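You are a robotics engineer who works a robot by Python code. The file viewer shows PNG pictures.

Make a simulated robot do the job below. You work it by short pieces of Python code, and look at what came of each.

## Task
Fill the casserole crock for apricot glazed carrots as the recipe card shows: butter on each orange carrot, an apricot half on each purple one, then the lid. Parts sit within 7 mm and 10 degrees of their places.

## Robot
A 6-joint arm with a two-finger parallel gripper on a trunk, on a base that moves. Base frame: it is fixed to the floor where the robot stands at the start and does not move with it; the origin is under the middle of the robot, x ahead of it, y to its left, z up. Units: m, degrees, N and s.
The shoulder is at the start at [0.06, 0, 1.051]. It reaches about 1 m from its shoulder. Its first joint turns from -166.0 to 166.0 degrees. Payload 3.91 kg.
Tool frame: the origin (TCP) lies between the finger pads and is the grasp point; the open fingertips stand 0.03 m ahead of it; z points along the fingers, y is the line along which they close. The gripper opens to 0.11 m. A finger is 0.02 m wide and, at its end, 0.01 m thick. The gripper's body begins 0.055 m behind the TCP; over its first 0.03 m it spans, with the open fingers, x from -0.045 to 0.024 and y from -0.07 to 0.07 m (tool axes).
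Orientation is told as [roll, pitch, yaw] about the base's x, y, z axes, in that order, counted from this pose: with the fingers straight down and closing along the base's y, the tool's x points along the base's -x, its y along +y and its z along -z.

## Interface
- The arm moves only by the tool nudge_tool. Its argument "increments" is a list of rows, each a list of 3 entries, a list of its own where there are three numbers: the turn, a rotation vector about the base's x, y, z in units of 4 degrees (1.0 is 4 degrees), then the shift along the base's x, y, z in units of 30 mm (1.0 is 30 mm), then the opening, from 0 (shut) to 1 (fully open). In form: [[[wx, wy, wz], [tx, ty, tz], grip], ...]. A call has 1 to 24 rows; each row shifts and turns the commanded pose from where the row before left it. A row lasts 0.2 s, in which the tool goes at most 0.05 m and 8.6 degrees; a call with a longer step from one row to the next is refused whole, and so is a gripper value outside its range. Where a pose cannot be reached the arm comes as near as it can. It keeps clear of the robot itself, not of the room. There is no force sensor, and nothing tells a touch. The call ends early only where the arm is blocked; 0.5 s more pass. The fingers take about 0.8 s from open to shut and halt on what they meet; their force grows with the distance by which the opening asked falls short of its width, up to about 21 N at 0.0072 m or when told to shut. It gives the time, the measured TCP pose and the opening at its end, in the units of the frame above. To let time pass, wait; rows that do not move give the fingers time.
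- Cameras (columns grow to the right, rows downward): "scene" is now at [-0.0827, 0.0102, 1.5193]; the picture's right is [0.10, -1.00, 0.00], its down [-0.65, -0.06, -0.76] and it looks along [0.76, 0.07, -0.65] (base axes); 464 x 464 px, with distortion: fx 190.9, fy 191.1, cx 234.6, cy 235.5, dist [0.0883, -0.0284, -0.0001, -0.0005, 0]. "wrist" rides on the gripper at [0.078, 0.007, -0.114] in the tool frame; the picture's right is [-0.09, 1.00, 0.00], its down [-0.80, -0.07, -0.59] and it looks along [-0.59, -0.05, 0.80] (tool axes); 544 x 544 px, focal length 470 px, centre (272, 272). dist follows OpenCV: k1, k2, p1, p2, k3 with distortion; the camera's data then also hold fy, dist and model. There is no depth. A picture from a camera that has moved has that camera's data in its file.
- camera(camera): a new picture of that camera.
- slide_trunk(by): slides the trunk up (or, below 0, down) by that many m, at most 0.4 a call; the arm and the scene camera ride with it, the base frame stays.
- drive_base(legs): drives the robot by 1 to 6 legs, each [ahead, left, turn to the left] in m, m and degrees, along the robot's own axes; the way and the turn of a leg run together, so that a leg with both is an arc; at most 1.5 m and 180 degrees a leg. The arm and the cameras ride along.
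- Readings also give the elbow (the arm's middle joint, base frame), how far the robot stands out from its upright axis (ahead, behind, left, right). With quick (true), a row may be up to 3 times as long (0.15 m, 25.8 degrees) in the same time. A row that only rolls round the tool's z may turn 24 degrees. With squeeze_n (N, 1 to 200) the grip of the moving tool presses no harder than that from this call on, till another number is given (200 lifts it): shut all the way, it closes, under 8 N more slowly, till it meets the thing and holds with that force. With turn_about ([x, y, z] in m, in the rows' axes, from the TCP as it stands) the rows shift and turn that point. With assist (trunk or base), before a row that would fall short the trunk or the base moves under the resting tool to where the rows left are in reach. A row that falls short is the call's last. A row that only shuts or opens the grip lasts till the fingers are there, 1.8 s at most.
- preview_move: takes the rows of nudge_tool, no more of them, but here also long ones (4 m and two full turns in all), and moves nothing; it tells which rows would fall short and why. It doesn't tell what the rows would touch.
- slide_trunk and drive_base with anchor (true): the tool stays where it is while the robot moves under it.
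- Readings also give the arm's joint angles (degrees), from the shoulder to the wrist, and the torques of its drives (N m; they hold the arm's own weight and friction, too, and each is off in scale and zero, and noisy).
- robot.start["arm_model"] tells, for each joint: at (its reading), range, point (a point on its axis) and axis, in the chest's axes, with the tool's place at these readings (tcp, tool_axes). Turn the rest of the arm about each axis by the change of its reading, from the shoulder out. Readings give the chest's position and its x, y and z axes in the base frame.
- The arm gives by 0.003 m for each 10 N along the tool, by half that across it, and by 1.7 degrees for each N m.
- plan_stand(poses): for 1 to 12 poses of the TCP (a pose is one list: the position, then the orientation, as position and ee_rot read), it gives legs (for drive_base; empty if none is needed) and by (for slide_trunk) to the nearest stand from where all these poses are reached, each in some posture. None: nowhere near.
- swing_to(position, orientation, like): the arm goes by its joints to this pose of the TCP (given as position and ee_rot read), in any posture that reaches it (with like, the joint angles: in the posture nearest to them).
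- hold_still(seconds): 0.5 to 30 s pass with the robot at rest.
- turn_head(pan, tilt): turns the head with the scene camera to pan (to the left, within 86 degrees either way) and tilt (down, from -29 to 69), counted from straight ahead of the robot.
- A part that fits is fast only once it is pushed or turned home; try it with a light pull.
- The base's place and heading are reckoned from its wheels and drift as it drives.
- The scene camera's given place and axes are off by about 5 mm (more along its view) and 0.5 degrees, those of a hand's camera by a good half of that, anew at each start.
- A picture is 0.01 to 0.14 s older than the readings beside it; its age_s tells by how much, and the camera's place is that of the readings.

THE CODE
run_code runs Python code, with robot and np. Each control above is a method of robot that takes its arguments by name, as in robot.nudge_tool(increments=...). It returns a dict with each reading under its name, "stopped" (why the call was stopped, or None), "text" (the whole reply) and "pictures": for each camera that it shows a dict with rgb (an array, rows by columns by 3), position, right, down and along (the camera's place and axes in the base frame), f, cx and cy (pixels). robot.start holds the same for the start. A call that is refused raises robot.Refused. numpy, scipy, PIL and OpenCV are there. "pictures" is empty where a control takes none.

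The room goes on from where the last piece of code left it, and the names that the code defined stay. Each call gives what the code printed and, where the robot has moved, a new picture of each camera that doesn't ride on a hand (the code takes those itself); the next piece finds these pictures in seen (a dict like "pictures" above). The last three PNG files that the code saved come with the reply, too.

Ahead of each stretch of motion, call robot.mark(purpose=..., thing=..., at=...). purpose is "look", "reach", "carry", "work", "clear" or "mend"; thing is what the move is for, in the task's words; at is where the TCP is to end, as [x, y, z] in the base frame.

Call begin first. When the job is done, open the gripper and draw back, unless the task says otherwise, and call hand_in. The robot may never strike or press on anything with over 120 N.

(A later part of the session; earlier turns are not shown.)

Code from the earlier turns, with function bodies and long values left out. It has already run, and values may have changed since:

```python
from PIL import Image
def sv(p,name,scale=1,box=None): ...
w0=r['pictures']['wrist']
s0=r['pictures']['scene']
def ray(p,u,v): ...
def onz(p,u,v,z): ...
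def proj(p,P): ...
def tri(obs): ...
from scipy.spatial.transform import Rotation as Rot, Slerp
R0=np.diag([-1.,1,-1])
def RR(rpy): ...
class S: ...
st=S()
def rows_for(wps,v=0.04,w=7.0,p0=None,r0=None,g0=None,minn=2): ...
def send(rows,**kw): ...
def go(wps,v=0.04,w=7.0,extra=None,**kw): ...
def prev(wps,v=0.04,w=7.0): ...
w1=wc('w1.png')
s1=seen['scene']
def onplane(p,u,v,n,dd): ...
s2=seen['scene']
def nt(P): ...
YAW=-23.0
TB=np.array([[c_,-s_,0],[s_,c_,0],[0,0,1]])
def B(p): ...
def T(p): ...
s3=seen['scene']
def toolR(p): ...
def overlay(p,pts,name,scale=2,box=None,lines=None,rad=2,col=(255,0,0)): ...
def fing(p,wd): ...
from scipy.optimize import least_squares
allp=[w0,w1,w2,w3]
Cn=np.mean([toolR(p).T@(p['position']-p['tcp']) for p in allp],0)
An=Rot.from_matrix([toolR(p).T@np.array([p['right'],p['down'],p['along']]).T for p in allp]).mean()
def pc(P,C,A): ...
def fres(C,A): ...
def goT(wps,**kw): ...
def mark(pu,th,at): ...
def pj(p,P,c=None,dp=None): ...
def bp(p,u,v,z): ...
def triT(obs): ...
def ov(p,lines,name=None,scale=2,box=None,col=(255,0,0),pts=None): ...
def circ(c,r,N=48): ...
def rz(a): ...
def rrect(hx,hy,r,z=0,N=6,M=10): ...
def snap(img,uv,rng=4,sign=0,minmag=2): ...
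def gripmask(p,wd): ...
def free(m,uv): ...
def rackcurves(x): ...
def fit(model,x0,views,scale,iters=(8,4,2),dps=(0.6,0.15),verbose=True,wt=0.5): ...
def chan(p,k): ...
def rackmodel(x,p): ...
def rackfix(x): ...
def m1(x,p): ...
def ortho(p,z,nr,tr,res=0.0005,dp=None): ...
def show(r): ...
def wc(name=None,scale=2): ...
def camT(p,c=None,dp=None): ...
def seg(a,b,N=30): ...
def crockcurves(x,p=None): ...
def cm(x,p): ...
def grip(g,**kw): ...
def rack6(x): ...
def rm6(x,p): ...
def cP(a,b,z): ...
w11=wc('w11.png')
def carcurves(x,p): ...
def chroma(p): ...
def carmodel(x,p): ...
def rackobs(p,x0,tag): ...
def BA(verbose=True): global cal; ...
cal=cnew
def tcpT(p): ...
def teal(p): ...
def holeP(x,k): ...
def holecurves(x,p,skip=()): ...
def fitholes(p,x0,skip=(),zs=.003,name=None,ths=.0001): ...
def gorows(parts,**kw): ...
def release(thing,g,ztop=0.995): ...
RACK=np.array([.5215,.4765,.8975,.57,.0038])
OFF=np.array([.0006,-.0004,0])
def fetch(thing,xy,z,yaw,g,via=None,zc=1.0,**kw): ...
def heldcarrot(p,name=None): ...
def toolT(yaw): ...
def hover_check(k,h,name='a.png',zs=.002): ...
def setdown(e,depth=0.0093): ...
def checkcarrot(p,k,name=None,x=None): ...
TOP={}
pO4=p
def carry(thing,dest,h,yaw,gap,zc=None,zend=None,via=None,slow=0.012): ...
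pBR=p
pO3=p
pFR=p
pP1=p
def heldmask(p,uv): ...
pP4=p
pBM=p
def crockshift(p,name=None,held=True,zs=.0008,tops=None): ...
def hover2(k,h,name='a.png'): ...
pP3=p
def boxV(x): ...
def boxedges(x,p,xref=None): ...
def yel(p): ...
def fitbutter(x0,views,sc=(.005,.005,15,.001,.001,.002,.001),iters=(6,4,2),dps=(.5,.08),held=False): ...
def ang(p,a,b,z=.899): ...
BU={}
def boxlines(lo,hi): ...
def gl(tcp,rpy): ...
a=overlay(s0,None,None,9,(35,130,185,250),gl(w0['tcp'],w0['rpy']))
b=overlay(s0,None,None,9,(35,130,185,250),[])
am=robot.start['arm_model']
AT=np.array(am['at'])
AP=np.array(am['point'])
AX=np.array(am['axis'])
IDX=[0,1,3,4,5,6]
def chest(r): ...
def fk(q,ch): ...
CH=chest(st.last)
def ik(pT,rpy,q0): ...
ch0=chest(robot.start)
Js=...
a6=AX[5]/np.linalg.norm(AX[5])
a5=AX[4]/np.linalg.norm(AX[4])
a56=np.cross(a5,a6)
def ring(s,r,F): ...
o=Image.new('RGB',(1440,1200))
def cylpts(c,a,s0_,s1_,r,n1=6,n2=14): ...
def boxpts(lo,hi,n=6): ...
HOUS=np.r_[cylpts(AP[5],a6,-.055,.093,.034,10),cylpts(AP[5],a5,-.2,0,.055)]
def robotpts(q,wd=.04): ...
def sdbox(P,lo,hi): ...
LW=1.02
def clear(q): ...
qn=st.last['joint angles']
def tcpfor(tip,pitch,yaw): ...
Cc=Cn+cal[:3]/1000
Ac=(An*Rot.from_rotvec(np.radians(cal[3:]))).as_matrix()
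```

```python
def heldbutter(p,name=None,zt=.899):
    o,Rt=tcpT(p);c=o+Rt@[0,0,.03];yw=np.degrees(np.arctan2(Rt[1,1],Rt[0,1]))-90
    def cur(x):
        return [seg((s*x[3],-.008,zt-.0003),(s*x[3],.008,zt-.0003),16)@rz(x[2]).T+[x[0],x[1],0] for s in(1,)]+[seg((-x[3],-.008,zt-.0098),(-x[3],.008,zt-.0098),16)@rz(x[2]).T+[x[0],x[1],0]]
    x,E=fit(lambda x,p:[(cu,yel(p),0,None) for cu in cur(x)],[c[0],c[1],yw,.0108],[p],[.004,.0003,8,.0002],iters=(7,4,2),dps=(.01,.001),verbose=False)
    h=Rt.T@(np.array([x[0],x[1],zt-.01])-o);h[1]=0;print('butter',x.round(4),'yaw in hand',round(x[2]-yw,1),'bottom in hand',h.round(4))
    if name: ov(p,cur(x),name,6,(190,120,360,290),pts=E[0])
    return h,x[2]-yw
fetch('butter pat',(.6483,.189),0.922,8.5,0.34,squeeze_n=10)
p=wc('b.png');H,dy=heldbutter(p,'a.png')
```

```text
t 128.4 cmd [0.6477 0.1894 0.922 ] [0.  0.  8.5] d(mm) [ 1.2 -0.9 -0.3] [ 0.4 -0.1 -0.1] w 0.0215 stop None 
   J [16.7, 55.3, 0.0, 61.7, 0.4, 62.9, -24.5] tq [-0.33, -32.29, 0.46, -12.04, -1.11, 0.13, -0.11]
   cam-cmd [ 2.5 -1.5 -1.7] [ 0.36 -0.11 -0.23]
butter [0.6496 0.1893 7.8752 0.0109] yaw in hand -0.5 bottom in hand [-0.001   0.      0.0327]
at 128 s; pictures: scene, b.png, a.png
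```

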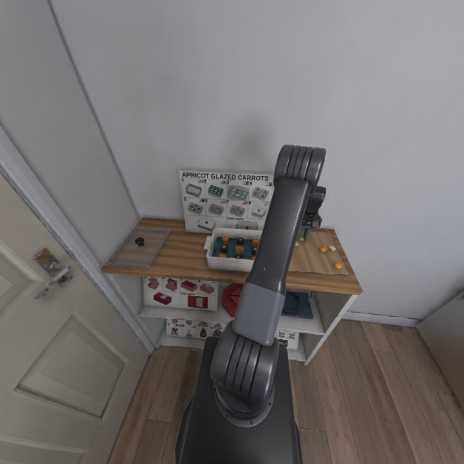

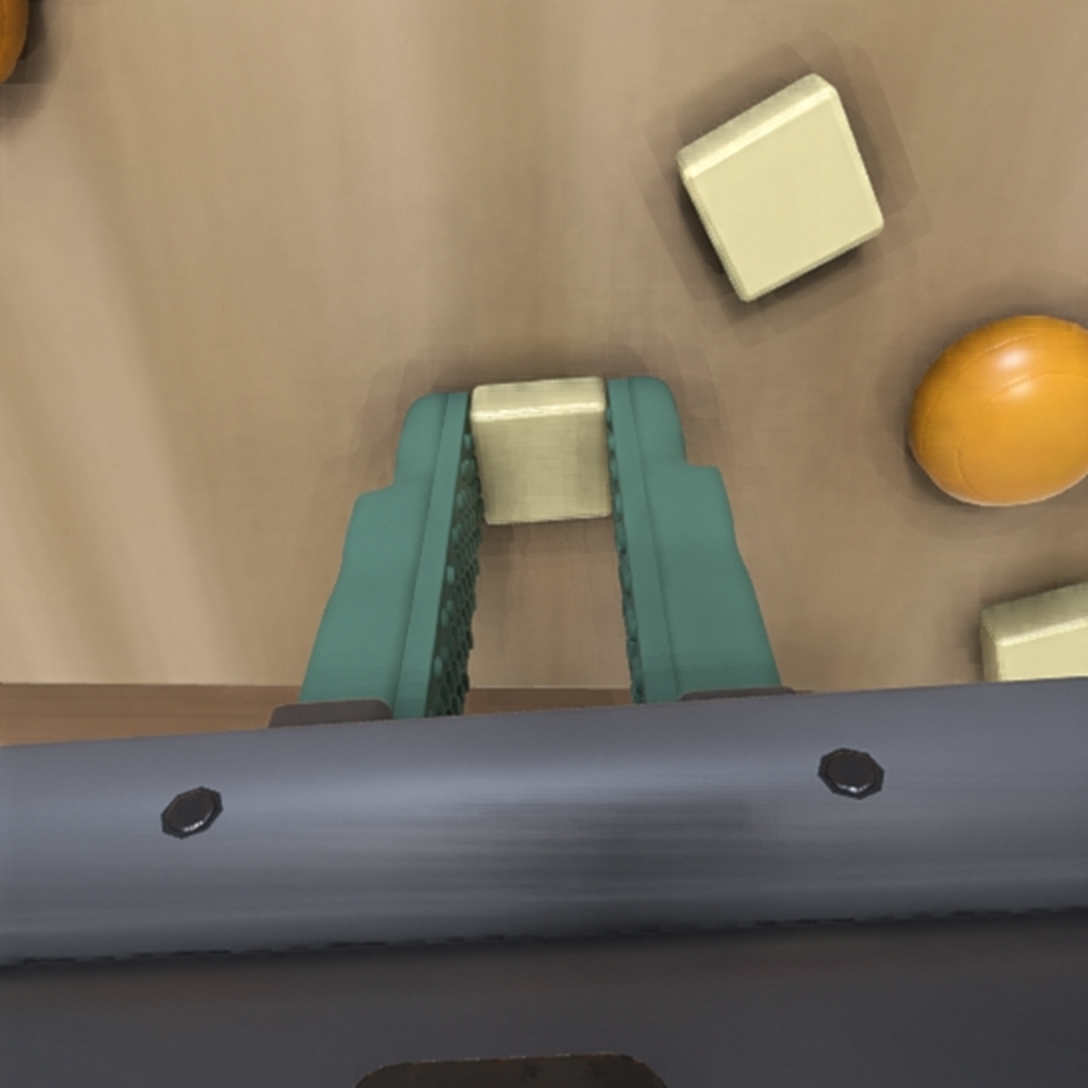

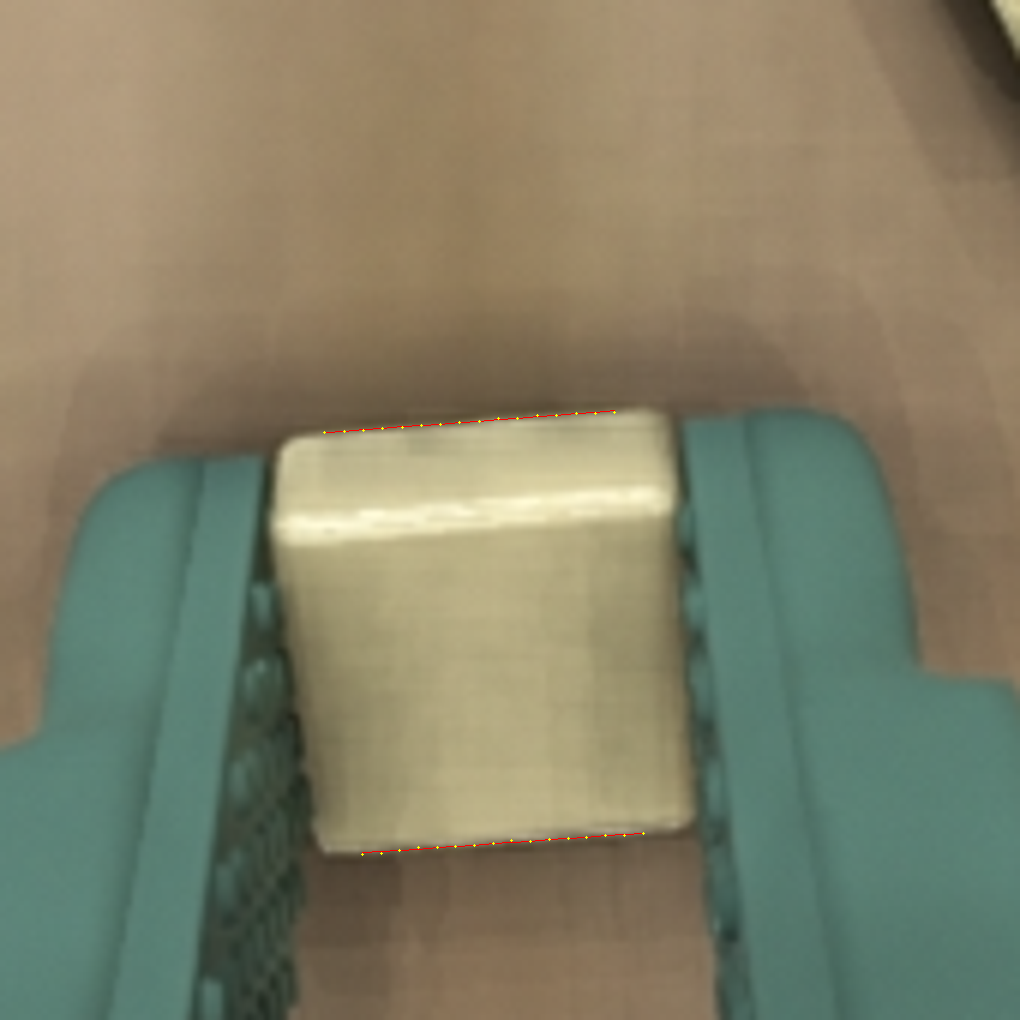

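```python
pB2=p
x,E=fitbutter([.605,.2197,34,.0108,.0108,.899,.889],[pB2],sc=(.005,.005,15,.0002,.0002,.0002,.0002),dps=(.01,.001));BU['B1']=x
carry('butter pat onto the back left orange carrot',TOP[(1,1)],H,0.9,-0.0005,via=(0.58,0.27))
p=wc('a.png');x=crockshift(p,None,tops=[k for k in TOP if k!=(1,1)])
```

```text
n 73 med 0.43 x [0.6055, 0.2202, 32.6894, 0.0106, 0.0108, 0.8993, 0.8887] 
  sd [0.0001, 0.0001, 0.268, 0.0001, 0.0, 0.0002, 0.0002] 
  dp [[-0.0, -0.0, -0.0, -0.0, -0.0, -0.0]]
t 132.4 cmd [0.5741 0.5477 0.9557] [0.  0.  0.9] d(mm) [ 2.  -1.4  0.1] [0.5 0.1 0.1] w 0.0215 stop None 
   J [-19.9, 41.8, 0.0, 82.4, 0.6, 55.7, 19.4] tq [0.28, -24.82, 0.61, -9.97, -0.87, 0.2, -0.15]
   cam-cmd [ 3.  -2.9 -0.3] [0.46 0.03 0.1 ]
n 51 med 0.43 x [0.0003, 0.0005, -0.0016] 
  sd [0.0002, 0.0002, 0.0002] 
  dp [[-0.0, -0.0, 0.0, 0.02, 0.01, -0.26]]
at 132 s; pictures: scene, a.png
```

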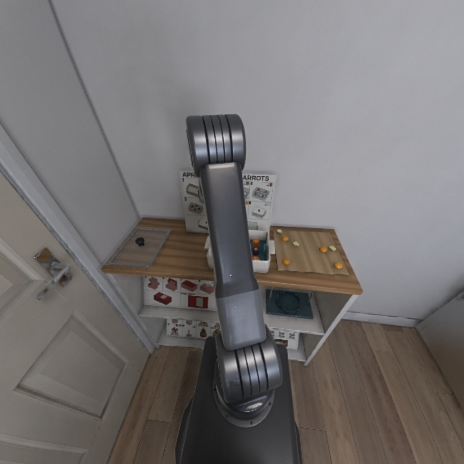

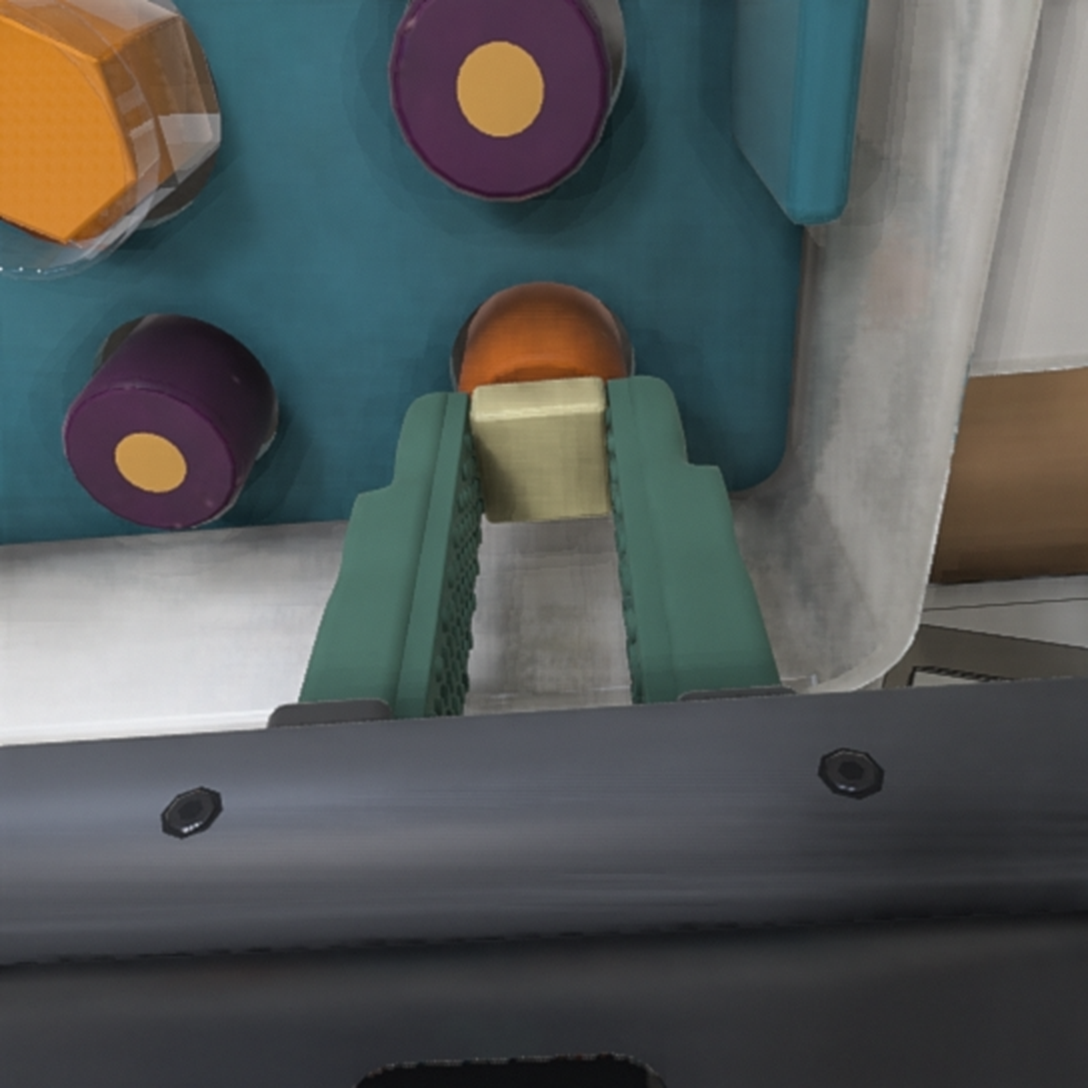

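```python
def checkbutter(p,k,name=None):
    c=TOP[k];x,E=fitbutter([c[0],c[1],.9,.0108,.0108,.9333,.9233],[p],sc=(.005,.005,15,.0002,.0002,.0002,.0002),dps=(.01,.001))
    print(k,'off mm',((x[:2]-holeP(RACK,k)[:2])*1000).round(1),'yaw',x[2].round(1))
    if name: ov(p,boxedges(x,p),name,pts=E[0])
release('butter pat on the back left carrot',0.31,1.0)
p=wc();checkbutter(p,(1,1),'a.png')
fetch('butter pat',(.6053,.2200),0.922,33.3,0.34)
p=wc('b.png');H,dy=heldbutter(p);pB1=p
```

```text
t 134.1 cmd [0.5741 0.5477 1.    ] [0.  0.  0.9] d(mm) [ 0.7 -0.9  0.1] [0.4 0.2 0.1] w 0.0345 stop None 
   J [-20.0, 38.0, 0.0, 80.2, 0.5, 61.7, 19.5] tq [0.37, -25.66, 0.31, -12.03, -0.97, 0.14, -0.18]
   cam-cmd [ 1.9 -3.1  0.2] [0.32 0.14 0.15]
n 73 med 0.22 x [0.5758, 0.5479, 0.3875, 0.0107, 0.0108, 0.9334, 0.9232] 
  sd [0.0001, 0.0001, 0.3679, 0.0001, 0.0, 0.0002, 0.0002] 
  dp [[-0.0, -0.0, 0.0, 0.0, -0.0, -0.0]]
(1, 1) off mm [0.  0.8] yaw 0.4
t 139.2 cmd [0.6047 0.2204 0.922 ] [ 0.   0.  33.3] d(mm) [ 2.6 -1.   0. ] [0.5 0.1 0.1] w 0.0213 stop None 
   J [14.8, 50.1, 0.0, 72.7, 0.3, 57.5, -47.6] tq [-0.17, -29.46, 0.43, -11.29, -1.06, 0.14, -0.13]
   cam-cmd [ 2.7 -0.9 -1.3] [0.33 0.23 0.07]
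butter [6.05500e-01 2.20500e-01 3.30718e+01 1.08000e-02] yaw in hand -0.3 bottom in hand [-0.0001  0.      0.0327]
at 139 s; pictures: scene, a.png, b.png
```

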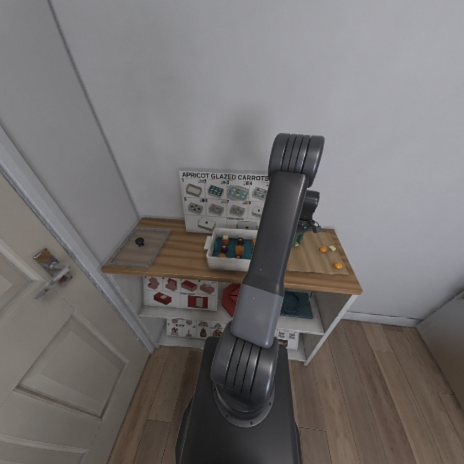

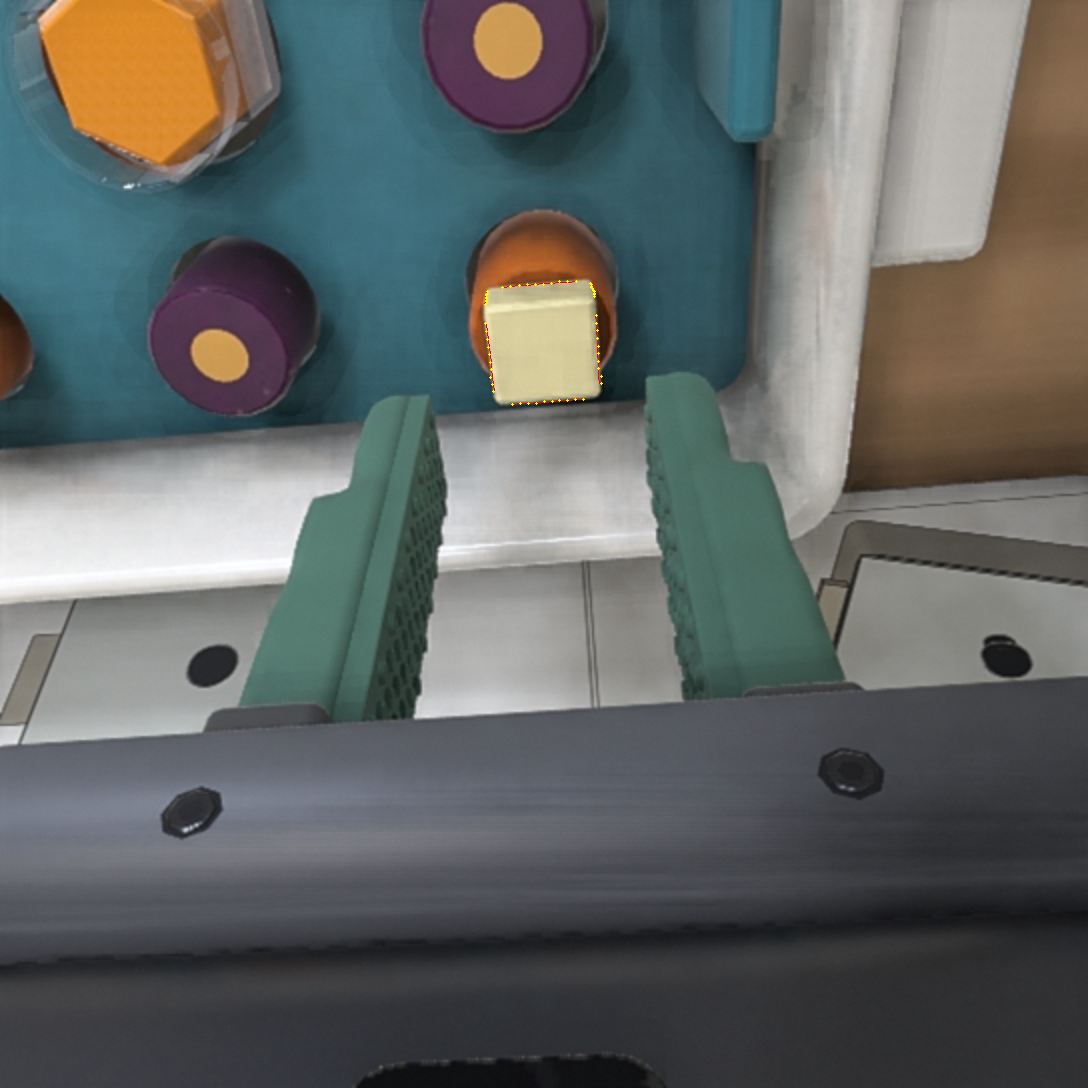

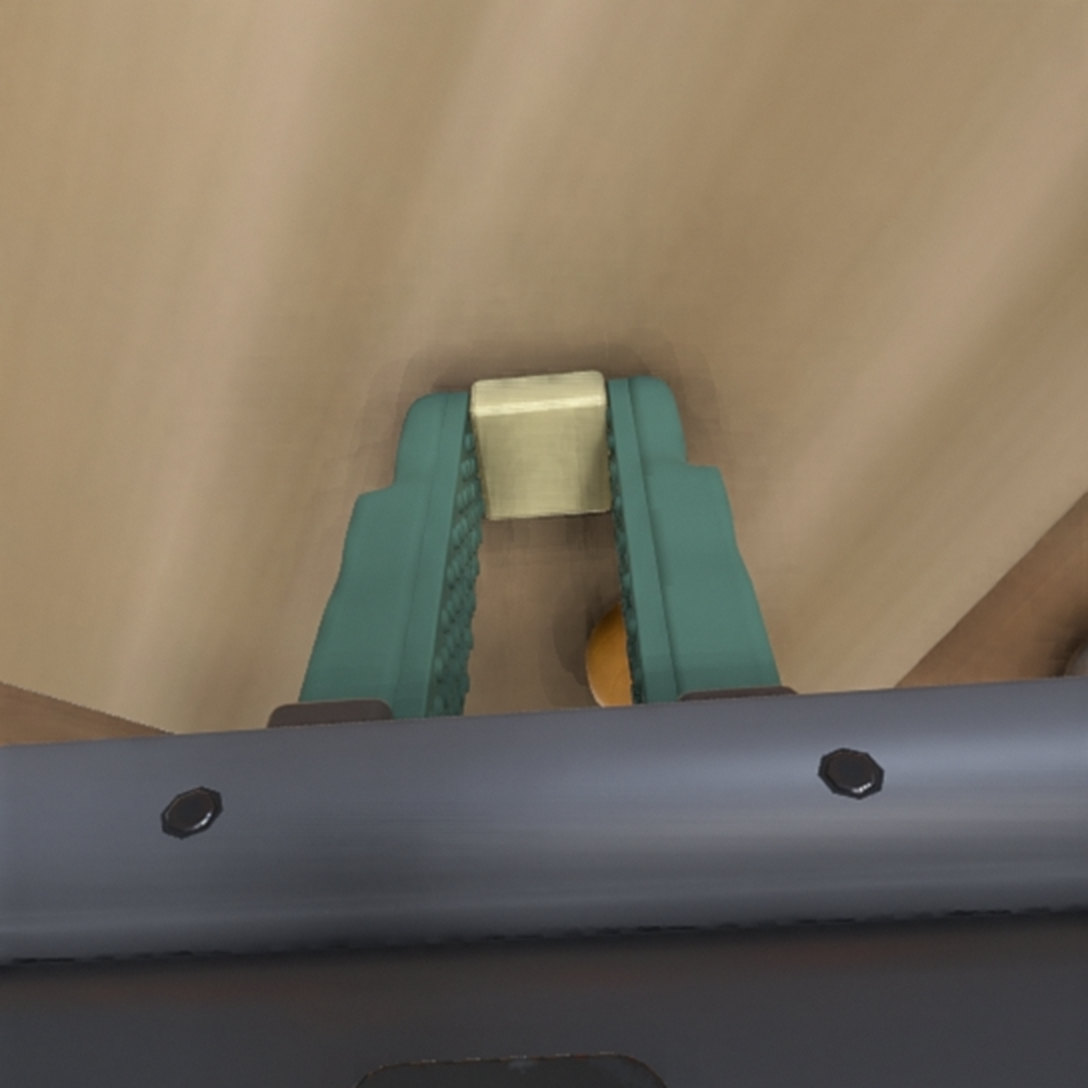

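```python
carry('butter pat onto the front left orange carrot',TOP[(-1,1)]+[.0004,0,0],H,0.9,-0.0004)
p=wc()
release('butter pat on the front left carrot',0.31,1.0)
p=wc();checkbutter(p,(-1,1),'a.png');pFL2=p
# apricots: spheroid silhouettes
def apsil(x,p,N=40):
    c=np.array(x[:3]);Sx=np.array([x[3],x[3],x[4]]);C,A=camT(p);e=(C-c)/Sx;d=np.linalg.norm(e);u=e/d
    a=np.cross(u,[0,0,1.]);a/=np.linalg.norm(a);b=np.cross(u,a);an=np.linspace(0,2*np.pi,N)
    return c+Sx*(u/d+np.sqrt(1-1/d**2)*(np.cos(an)[:,None]*a+np.sin(an)[:,None]*b))
def sat(p):
    if 'sat' not in p:
        I=p['rgb'].astype(float)+8;p['sat']=np.clip(np.log(I[...,0]/I[...,2]),.4,1.1)*60
    return p['sat']
pO1=[q for q in allp if 'cmd' in q and np.linalg.norm(T(q['cmd'][0])-[.505,.2134,.936])<.002][0]
pO2=[q for q in allp if 'cmd' in q and np.linalg.norm(T(q['cmd'][0])-[.4975,.1531,.936])<.002][0]
AP_={};tiles=[]
for k,uv,vs in[('A1',(209,92),[w11,pO1,pFR,w1]),('A2',(692,77),[w11,pB2,pBR,pO4]),('A3',(552,526),[w11,pP4,pP3]),('A4',(354,607),[w11,pO3,pO2])]:
    c=bp(w11,uv[0]/2,uv[1]/2,.896)
    x,E=fit(lambda x,p:[(apsil(x,p),sat(p),0,None)],[c[0],c[1],.896,.016,.008],vs,[.005,.005,.003,.002,.004],iters=(6,4,2),dps=(.5,.08));AP_[k]=x
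    row=Image.new('RGB',(4*375,375))
    for i,q in enumerate(vs):
        uv=pj(q,x[:3])[0].astype(int);row.paste(ov(q,[apsil(x,q)],None,3,(uv[0]-62,uv[1]-62,uv[0]+63,uv[1]+63),pts=E[i]),(i*375,0))
    tiles.append(np.array(row))
Image.fromarray(np.vstack(tiles)).save('b.png')
```

```text
t 142.9 cmd [0.4646 0.5462 0.9558] [0.  0.  0.9] d(mm) [0.6 0.1 0.8] [0.4 0.  0.1] w 0.0213 stop None 
   J [-25.4, 31.5, 0.0, 101.5, 0.5, 46.7, 24.8] tq [0.0, -19.93, 0.18, -8.4, -0.8, 0.15, -0.16]
   cam-cmd [ 0.1 -1.7 -1.2] [ 0.32 -0.04  0.12]
t 144.4 cmd [0.4646 0.5462 1.    ] [0.  0.  0.9] d(mm) [ 1.8 -0.5 -0.8] [0.4 0.1 0.1] w 0.0346 stop None 
   J [-25.3, 27.0, 0.0, 99.1, 0.4, 53.7, 24.8] tq [0.11, -17.72, 0.59, -10.68, -0.93, 0.12, -0.15]
   cam-cmd [ 1.8 -1.7 -1.9] [ 0.33 -0.13  0.07]
n 73 med 0.23 x [0.4658, 0.5465, 0.8166, 0.0107, 0.0109, 0.9334, 0.9232] 
  sd [0.0001, 0.0001, 0.3517, 0.0001, 0.0, 0.0002, 0.0002] 
  dp [[-0.0, -0.0, -0.0, 0.0, 0.0, -0.0]]
(-1, 1) off mm [-0.   0.6] yaw 0.8
n 169 med 0.2 x [0.4908, 0.2735, 0.8933, 0.016, 0.0117] 
  sd [0.0004, 0.0004, 0.0006, 0.0001, 0.0002] 
  dp [[-0.05, 0.51, -0.01, 0.07, 0.01, -0.03], [0.42, 0.26, -0.11, 0.01, -0.02, -0.0], [0.0, -0.63, 0.14, -0.07, -0.0, -0.03], [-0.36, -0.14, 0.05, -0.03, 0.05, -0.05]]
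n 147 med 0.25 x [0.6389, 0.2661, 0.8927, 0.0161, 0.0118] 
  sd [0.0004, 0.0003, 0.0006, 0.0001, 0.0002] 
  dp [[0.53, 0.46, -0.0, 0.07, -0.08, 0.02], [0.37, -0.12, -0.37, -0.03, -0.01, -0.02], [-0.42, -0.65, 0.57, -0.1, -0.01, -0.07], [-0.49, 0.32, -0.11, 0.02, 0.04, 0.02]]
n 80 med 0.21 x [0.5842, 0.103, 0.8941, 0.0164, 0.009] 
  sd [0.0005, 0.0008, 0.0015, 0.0002, 0.0009] 
  dp [[0.35, -0.1, 0.01, -0.01, -0.05, 0.03], [-0.34, 0.11, 0.05, 0.0, 0.02, -0.01], [0.0, 0.0, 0.0, 0.0, 0.0, 0.0]]
n 130 med 0.23 x [0.495, 0.0675, 0.8955, 0.0158, 0.0117] 
  sd [0.0004, 0.0005, 0.0008, 0.0001, 0.0002] 
  dp [[-0.2, 0.04, 0.41, -0.05, 0.05, -0.02], [-0.07, 0.8, -0.42, 0.07, 0.01, 0.01], [0.28, -0.83, 0.03, -0.05, -0.02, -0.02]]
at 144 s; pictures: scene, a.png, b.png
```

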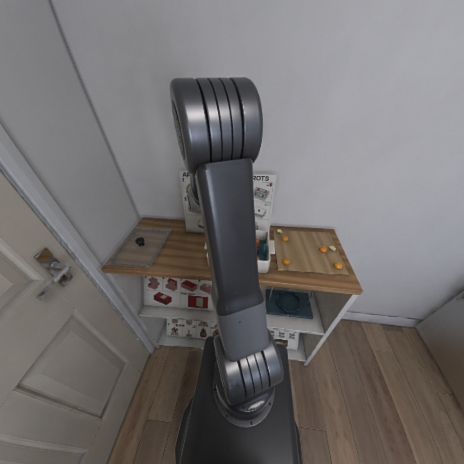

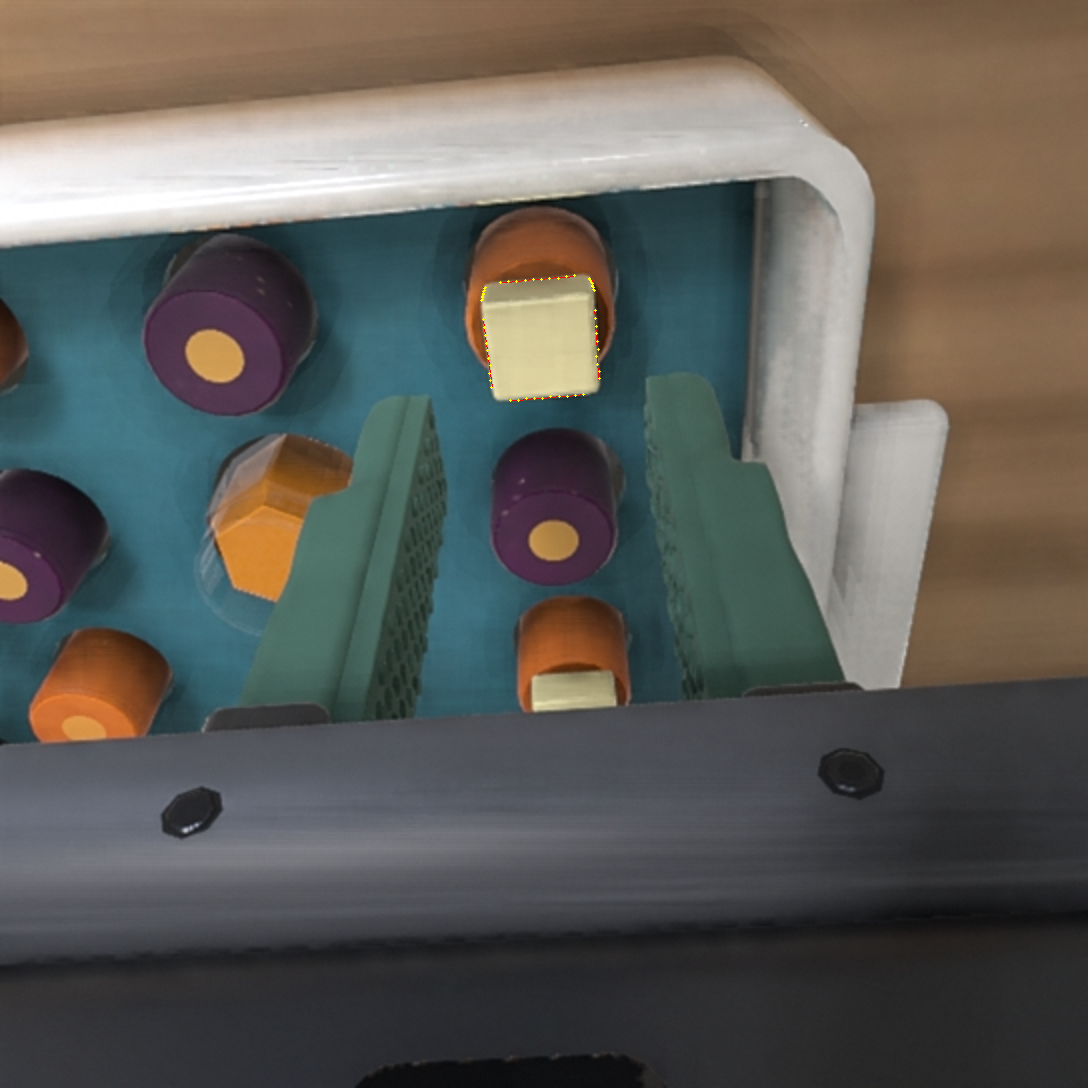

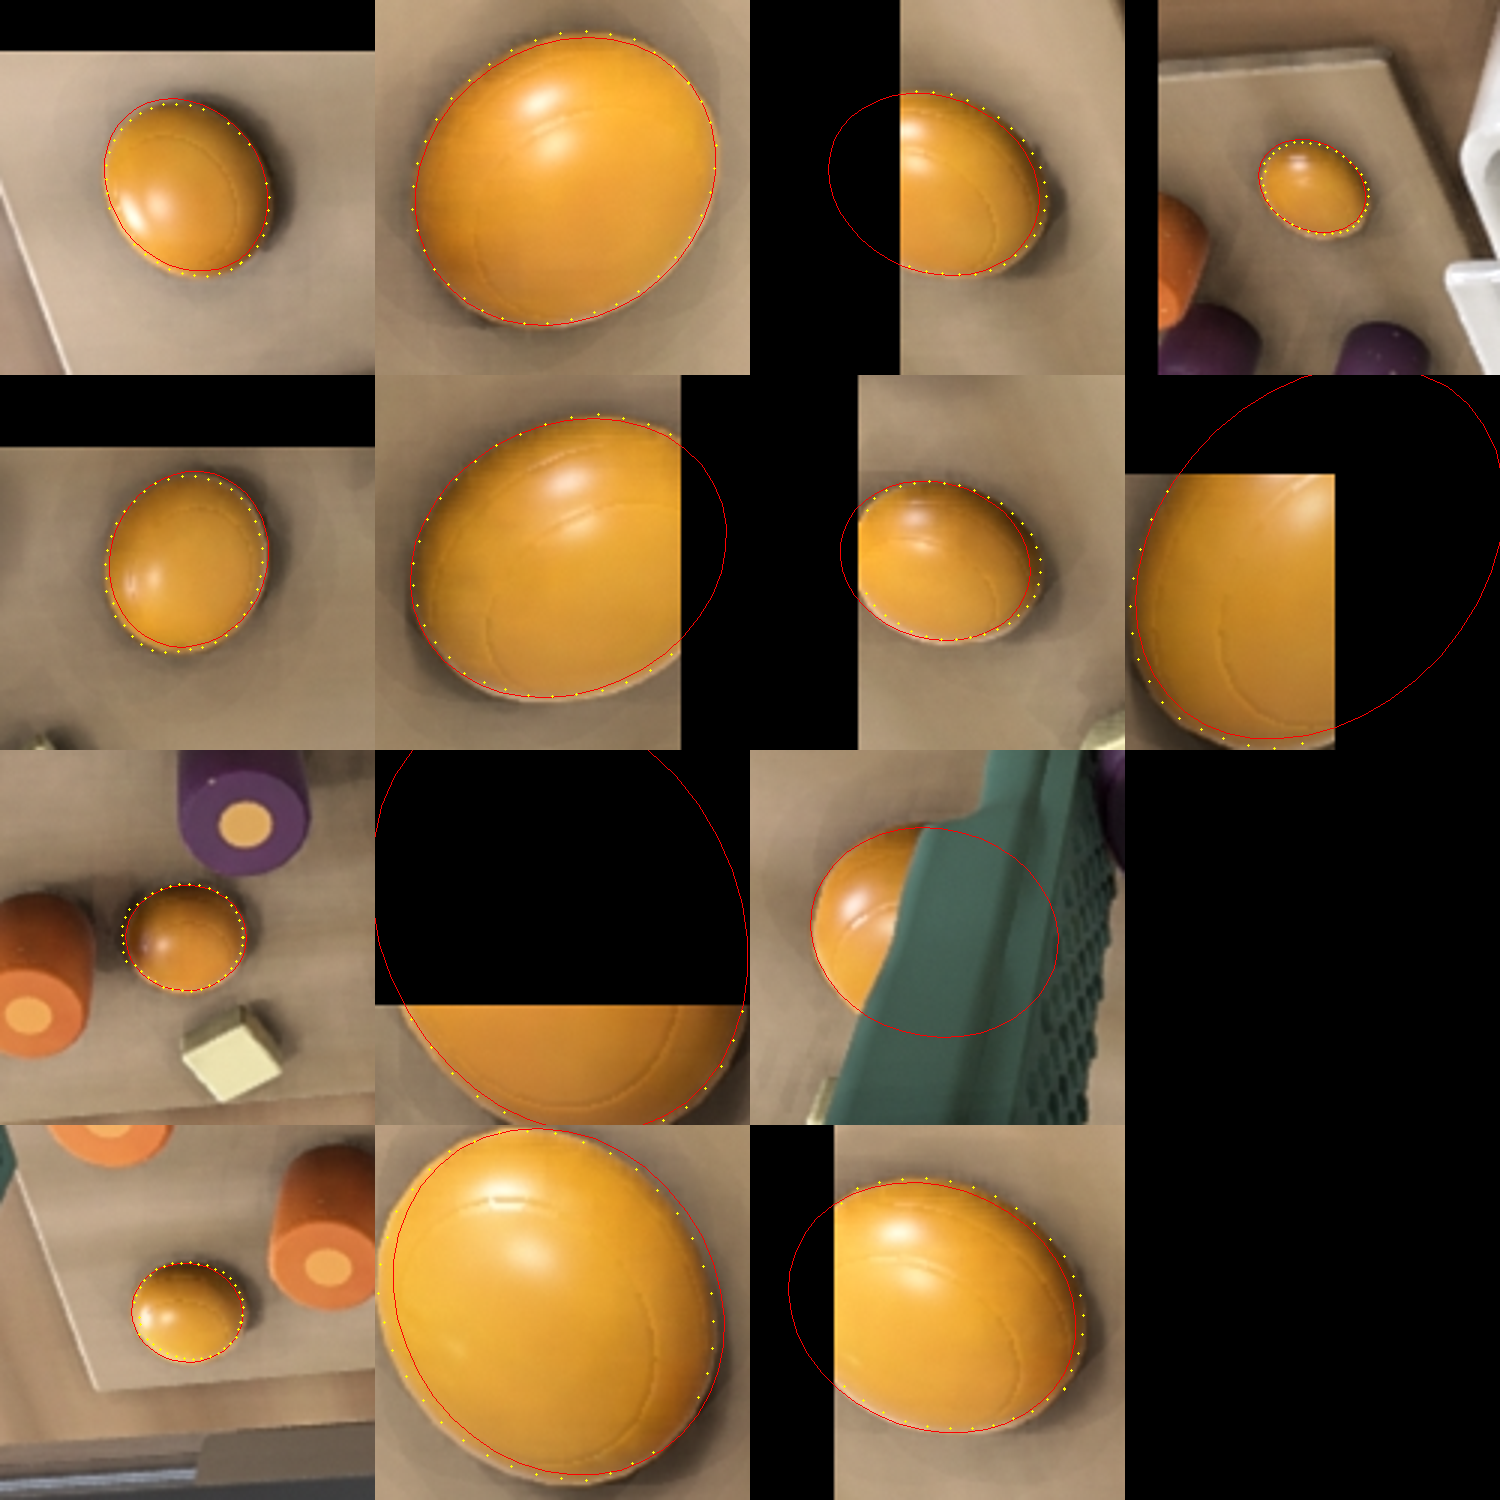

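```python
fetch('butter pat',(.5957,.0617),0.922,-60.2,0.34)
p=wc('b.png');H,dy=heldbutter(p);pB3=p
```

```text
t 150.9 cmd [0.5951 0.0621 0.922 ] [  0.    0.  -60.2] d(mm) [ 2.8 -0.9 -1.3] [ 0.1  0.1 -0.1] w 0.0213 stop None 
   J [29.2, 56.8, 0.0, 58.8, 0.2, 64.3, 31.7] tq [-0.55, -34.01, 0.59, -11.77, -1.06, 0.02, -0.13]
   cam-cmd [ 1.2 -1.9 -1.5] [ 0.15 -0.1  -0.02]
butter [ 5.94400e-01  6.17000e-02 -6.01016e+01  1.09000e-02] yaw in hand 0.1 bottom in hand [0.0008 0.     0.0324]
at 151 s; pictures: scene, b.png
```

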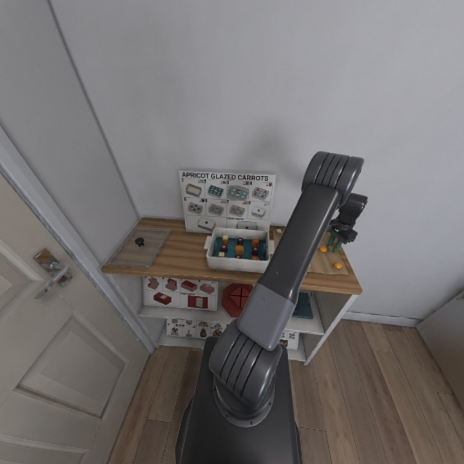

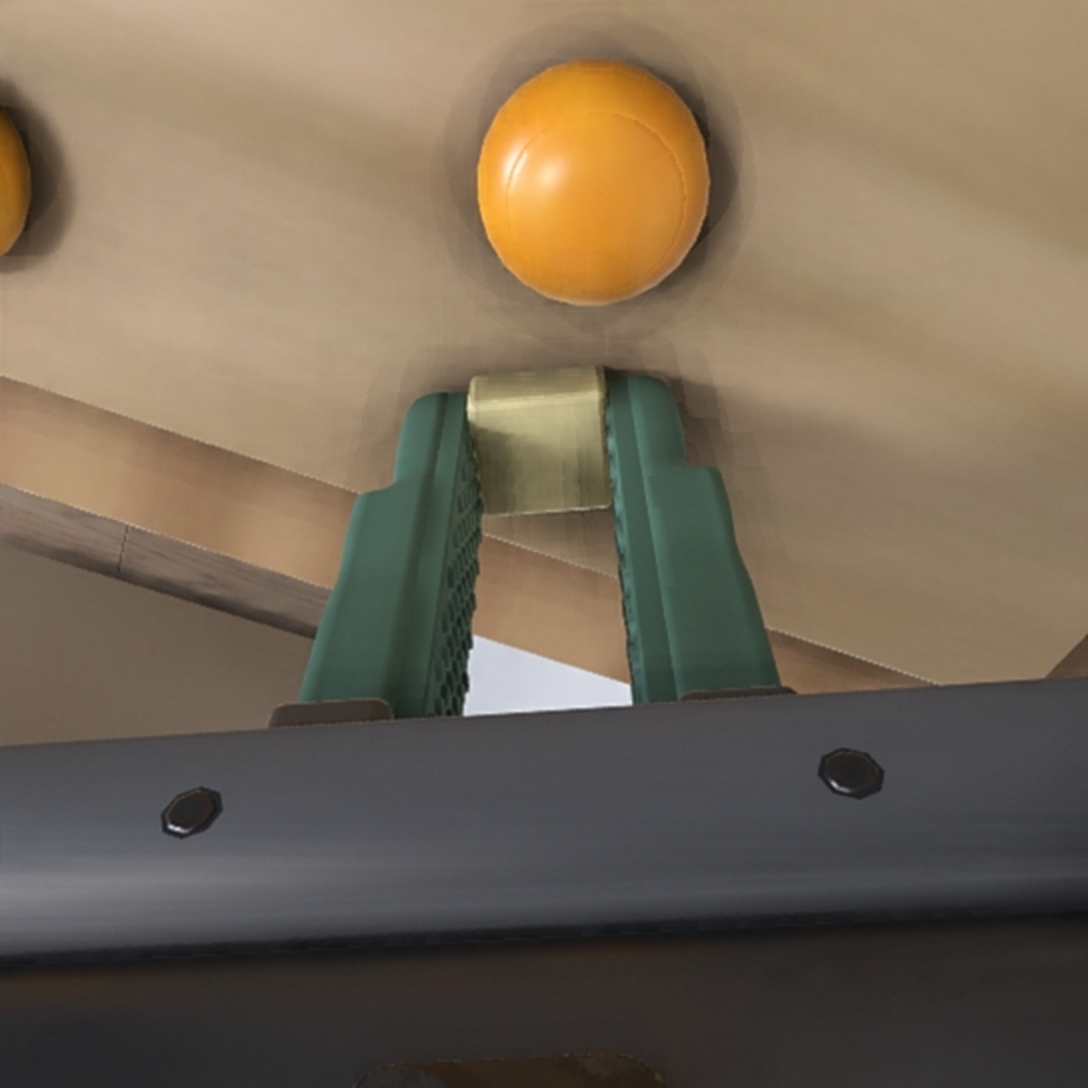

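```python
x,E=fit(lambda x,p:[(apsil(x,p),sat(p),0,None)],[*AP_['A3'][:2],.8935,.016,.0117],[pB3],[.005,.005,.0003,.0005,.0003],iters=(6,4,2),dps=(.01,.001));AP_['A3']=(x+AP_['A3'])/2
H[2]=0.0326
carry('butter pat onto the back right orange carrot',TOP[(1,-1)],H,0.8,-0.0004,via=(0.572,0.27))
p=wc()
release('butter pat on the back right carrot',0.31,1.0)
p=wc();checkbutter(p,(1,-1),'a.png');pBR2=p
def simulate(val,show_=True):
    wps=[(B(w[0]),[0,0,YAW+w[1]] if np.isscalar(w[1]) else [w[1][0],w[1][1],YAW+w[1][2]])+tuple(w[2:]) for w in val]
    rows,*_=rows_for(wps);p=st.p.copy();R=st.R;q=np.array(st.last['joint angles'])
    for r in rows:
        p=p+np.array(r[1])*.03;R=Rot.from_rotvec(np.radians(np.array(r[0])*4))*R;q=ik(T(p),R,q)
        if show_: print(T(p).round(3),q[IDX].round(0),clear(q))
    print(len(rows),robot.preview_move(increments=rows[:24])['text'])
for vs in([pBR2,pB2,w11,pBR,pO4,pBM],):
    x,E=fitbutter([.6897,.2915,22,.0108,.0108,.899,.889],vs,sc=(.005,.005,15,.0002,.0002,.0002,.0002));BU['B4']=x
TH=38;Y4=BU['B4'][2];f4=rz(Y4)@[1,0,0];ax4=RR([0,-TH,Y4]).as_matrix()@R0@[0,0,1]
tip4=np.array([*BU['B4'][:2],.889+.002+.01*np.sin(np.radians(TH))])+f4*0.0065
G4=tip4-0.03*ax4-OFF;print(G4)
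W4=[([.572,.36,1.005],[0,-3,5],.34),([.585,.275,1.0],[0,-22,19],.34),(G4-.055*ax4,[0,-TH,Y4],.34),(G4,[0,-TH,Y4],.34,.016)]
simulate(W4)
```

```text
n 50 med 0.25 x [0.5847, 0.1027, 0.8935, 0.0161, 0.0116] 
  sd [0.0001, 0.0001, 0.0003, 0.0, 0.0003] 
  dp [[-0.0, 0.0, 0.0, -0.0, -0.0, -0.0]]
t 154.8 cmd [0.5774 0.4078 0.9557] [0.  0.  0.8] d(mm) [ 0.4 -0.5  0.1] [ 0.2 -0.2 -0.1] w 0.0213 stop None 
   J [-4.8, 40.5, 0.0, 84.8, 0.3, 54.5, 4.8] tq [0.07, -25.27, 0.45, -10.78, -0.88, 0.15, -0.14]
   cam-cmd [-0.4 -2.2 -0.9] [ 0.18 -0.11 -0.14]
t 156.5 cmd [0.5774 0.4078 1.    ] [0.  0.  0.8] d(mm) [ 2.5 -1.4 -0.5] [ 0.2 -0.2 -0.1] w 0.0343 stop None 
   J [-4.8, 36.7, 0.0, 82.5, 0.2, 60.6, 4.8] tq [-0.46, -24.33, 0.69, -11.57, -0.99, 0.08, -0.11]
   cam-cmd [ 1.8 -1.   0.1] [ 0.25 -0.07 -0.15]
n 73 med 0.26 x [0.5764, 0.4079, 1.1008, 0.0107, 0.0107, 0.9334, 0.9232] 
  sd [0.0001, 0.0001, 0.3602, 0.0001, 0.0, 0.0002, 0.0002] 
  dp [[0.0, -0.0, 0.0, 0.0, -0.0, -0.0]]
(1, -1) off mm [-0.7  0.8] yaw 1.1
n 139 med 0.11 x [0.6902, 0.2913, 22.6568, 0.0108, 0.0108, 0.899, 0.8889] 
  sd [0.0004, 0.0003, 0.4601, 0.0002, 0.0002, 0.0002, 0.0002] 
  dp [[-0.11, -0.74, 0.35, -0.09, -0.02, -0.07], [0.2, -0.23, 0.01, -0.01, -0.01, -0.02], [0.3, 0.66, -0.03, 0.09, -0.04, 0.03], [0.0, 0.0, -0.0, 0.0, -0.0, 0.0], [-0.43, 0.35, -0.02, 0.02, 0.03, 0.03], [0.03, -0.04, 0.09, -0.01, -0.01, -0.0]]
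[0.67852109 0.28713576 0.92079694]
[0.575 0.389 1.002] [-3. 36. 84. -0. 59.  1.] {}
[0.573 0.355 1.005] [ 1. 35. 85.  1. 56. -7.] {}
[0.576 0.331 1.003] [  5.  34.  87.   3.  50. -16.] {}
[0.58  0.307 1.002] [  9.  34.  87.   8.  46. -26.] {}
[0.584 0.284 1.001] [ 13.  34.  87.  15.  42. -39.] {}
[0.601 0.275 0.991] [ 15.  36.  86.  23.  39. -50.] {}
[0.626 0.274 0.976] [ 17.  39.  83.  34.  36. -62.] {}
[0.649 0.275 0.962] [ 18.  42.  81.  45.  34. -73.] {'crock': (0.049, 'body')}
[0.657 0.278 0.95 ] [ 18.  44.  80.  45.  33. -73.] {'card': (0.04, 'body'), 'crock': (0.037, 'body')}
[0.666 0.282 0.939] [ 17.  46.  79.  46.  32. -74.] {'card': (0.028, 'body'), 'crock': (0.026, 'body'), 'top': (0.048, 'cam')}
[0.674 0.285 0.927] [ 16.  48.  78.  47.  32. -74.] {'card': (0.017, 'body'), 'crock': (0.016, 'body'), 'top': (0.036, 'cam')}
[0.679 0.287 0.921] [ 16.  49.  77.  47.  31. -74.] {'card': (0.012, 'body'), 'wall': (0.048, 'body'), 'crock': (0.012, 'body'), 'top': (0.03, 'cam')}
12 every row is in reach
at 157 s; pictures: scene, a.png
```

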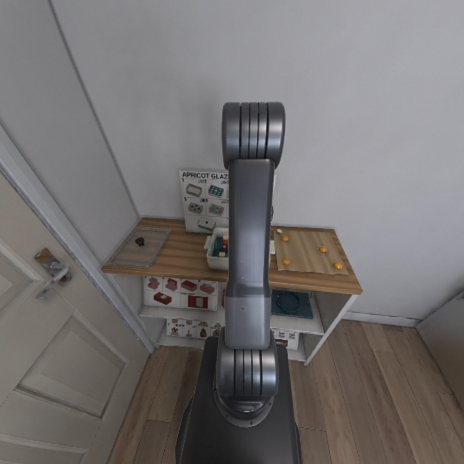

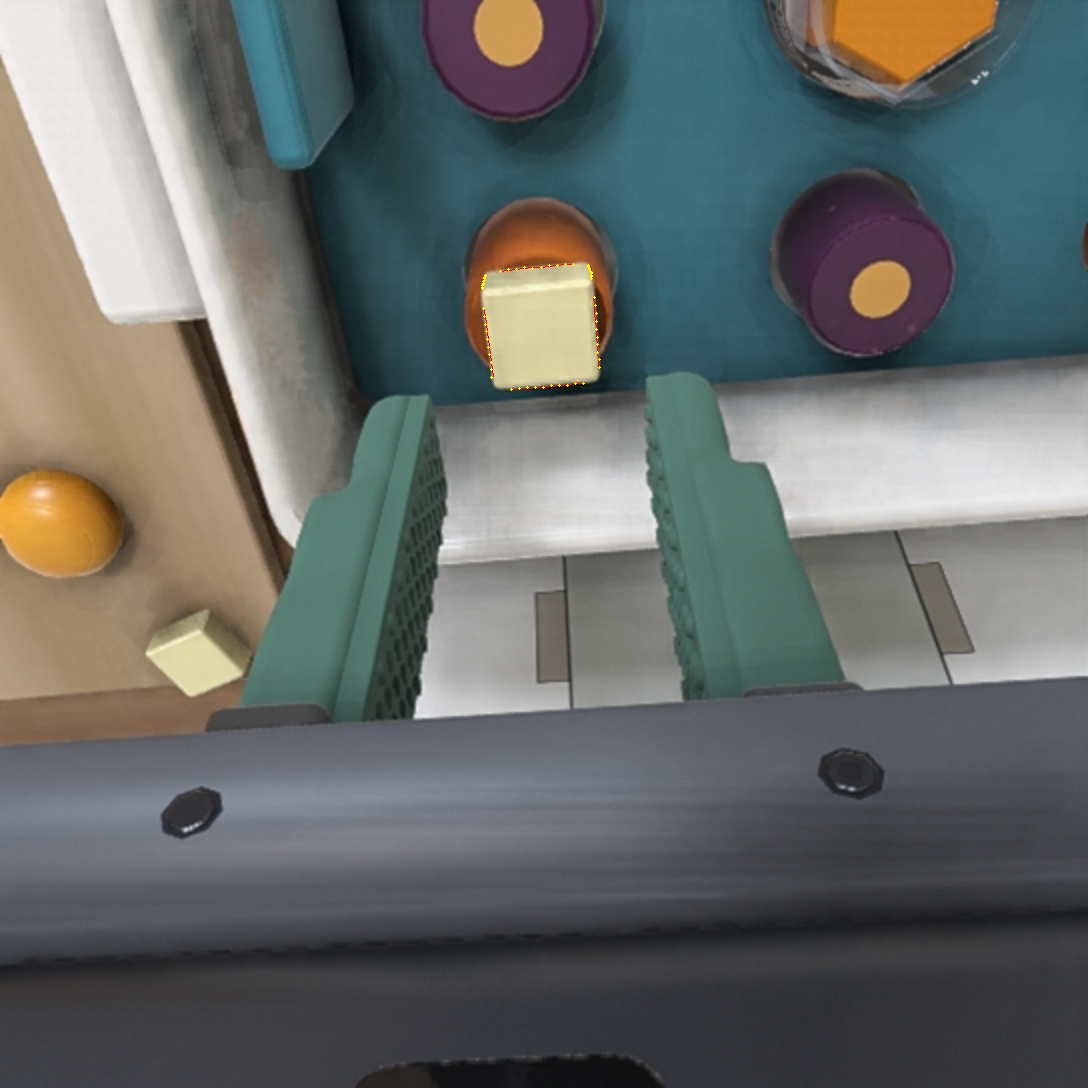

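```python
mark('reach','butter pat beside the recipe card',G4)
gorows([('p',W4[:3]+[(G4-.025*ax4,[0,-TH,Y4],.34,.02)])])
p=wc('b.png');pB4a=p
x,E=fitbutter(BU['B4'],[p],sc=(.005,.005,15,.0002,.0002,.0002,.0002),dps=(.01,.001),iters=(10,6,3,2))
ov(p,boxedges(x,p),'a.png',5,(170,100,380,310),pts=E[0]);
```

```text
t 159.0 cmd [0.6643 0.2812 0.9405] [ -0.  -38.   22.7] d(mm) [ 2.6 -1.2 -0.7] [ 0.3 -0.   0. ] w 0.0374 stop None 
   J [17.4, 45.9, 0.0, 78.6, 46.1, 33.2, -73.9] tq [0.09, -28.44, 0.44, -10.72, -0.29, -0.21, -0.18]
   cam-cmd [ 1.6 -2.3 -1. ] [0.21 0.05 0.2 ]
n 72 med 0.19 x [0.6919, 0.2928, 22.3874, 0.0107, 0.0109, 0.8992, 0.8888] 
  sd [0.0003, 0.0001, 0.311, 0.0002, 0.0, 0.0002, 0.0002] 
  dp [[-0.0, -0.0, -0.0, -0.0, 0.0, -0.0]]
at 159 s; pictures: scene, b.png, a.png
```

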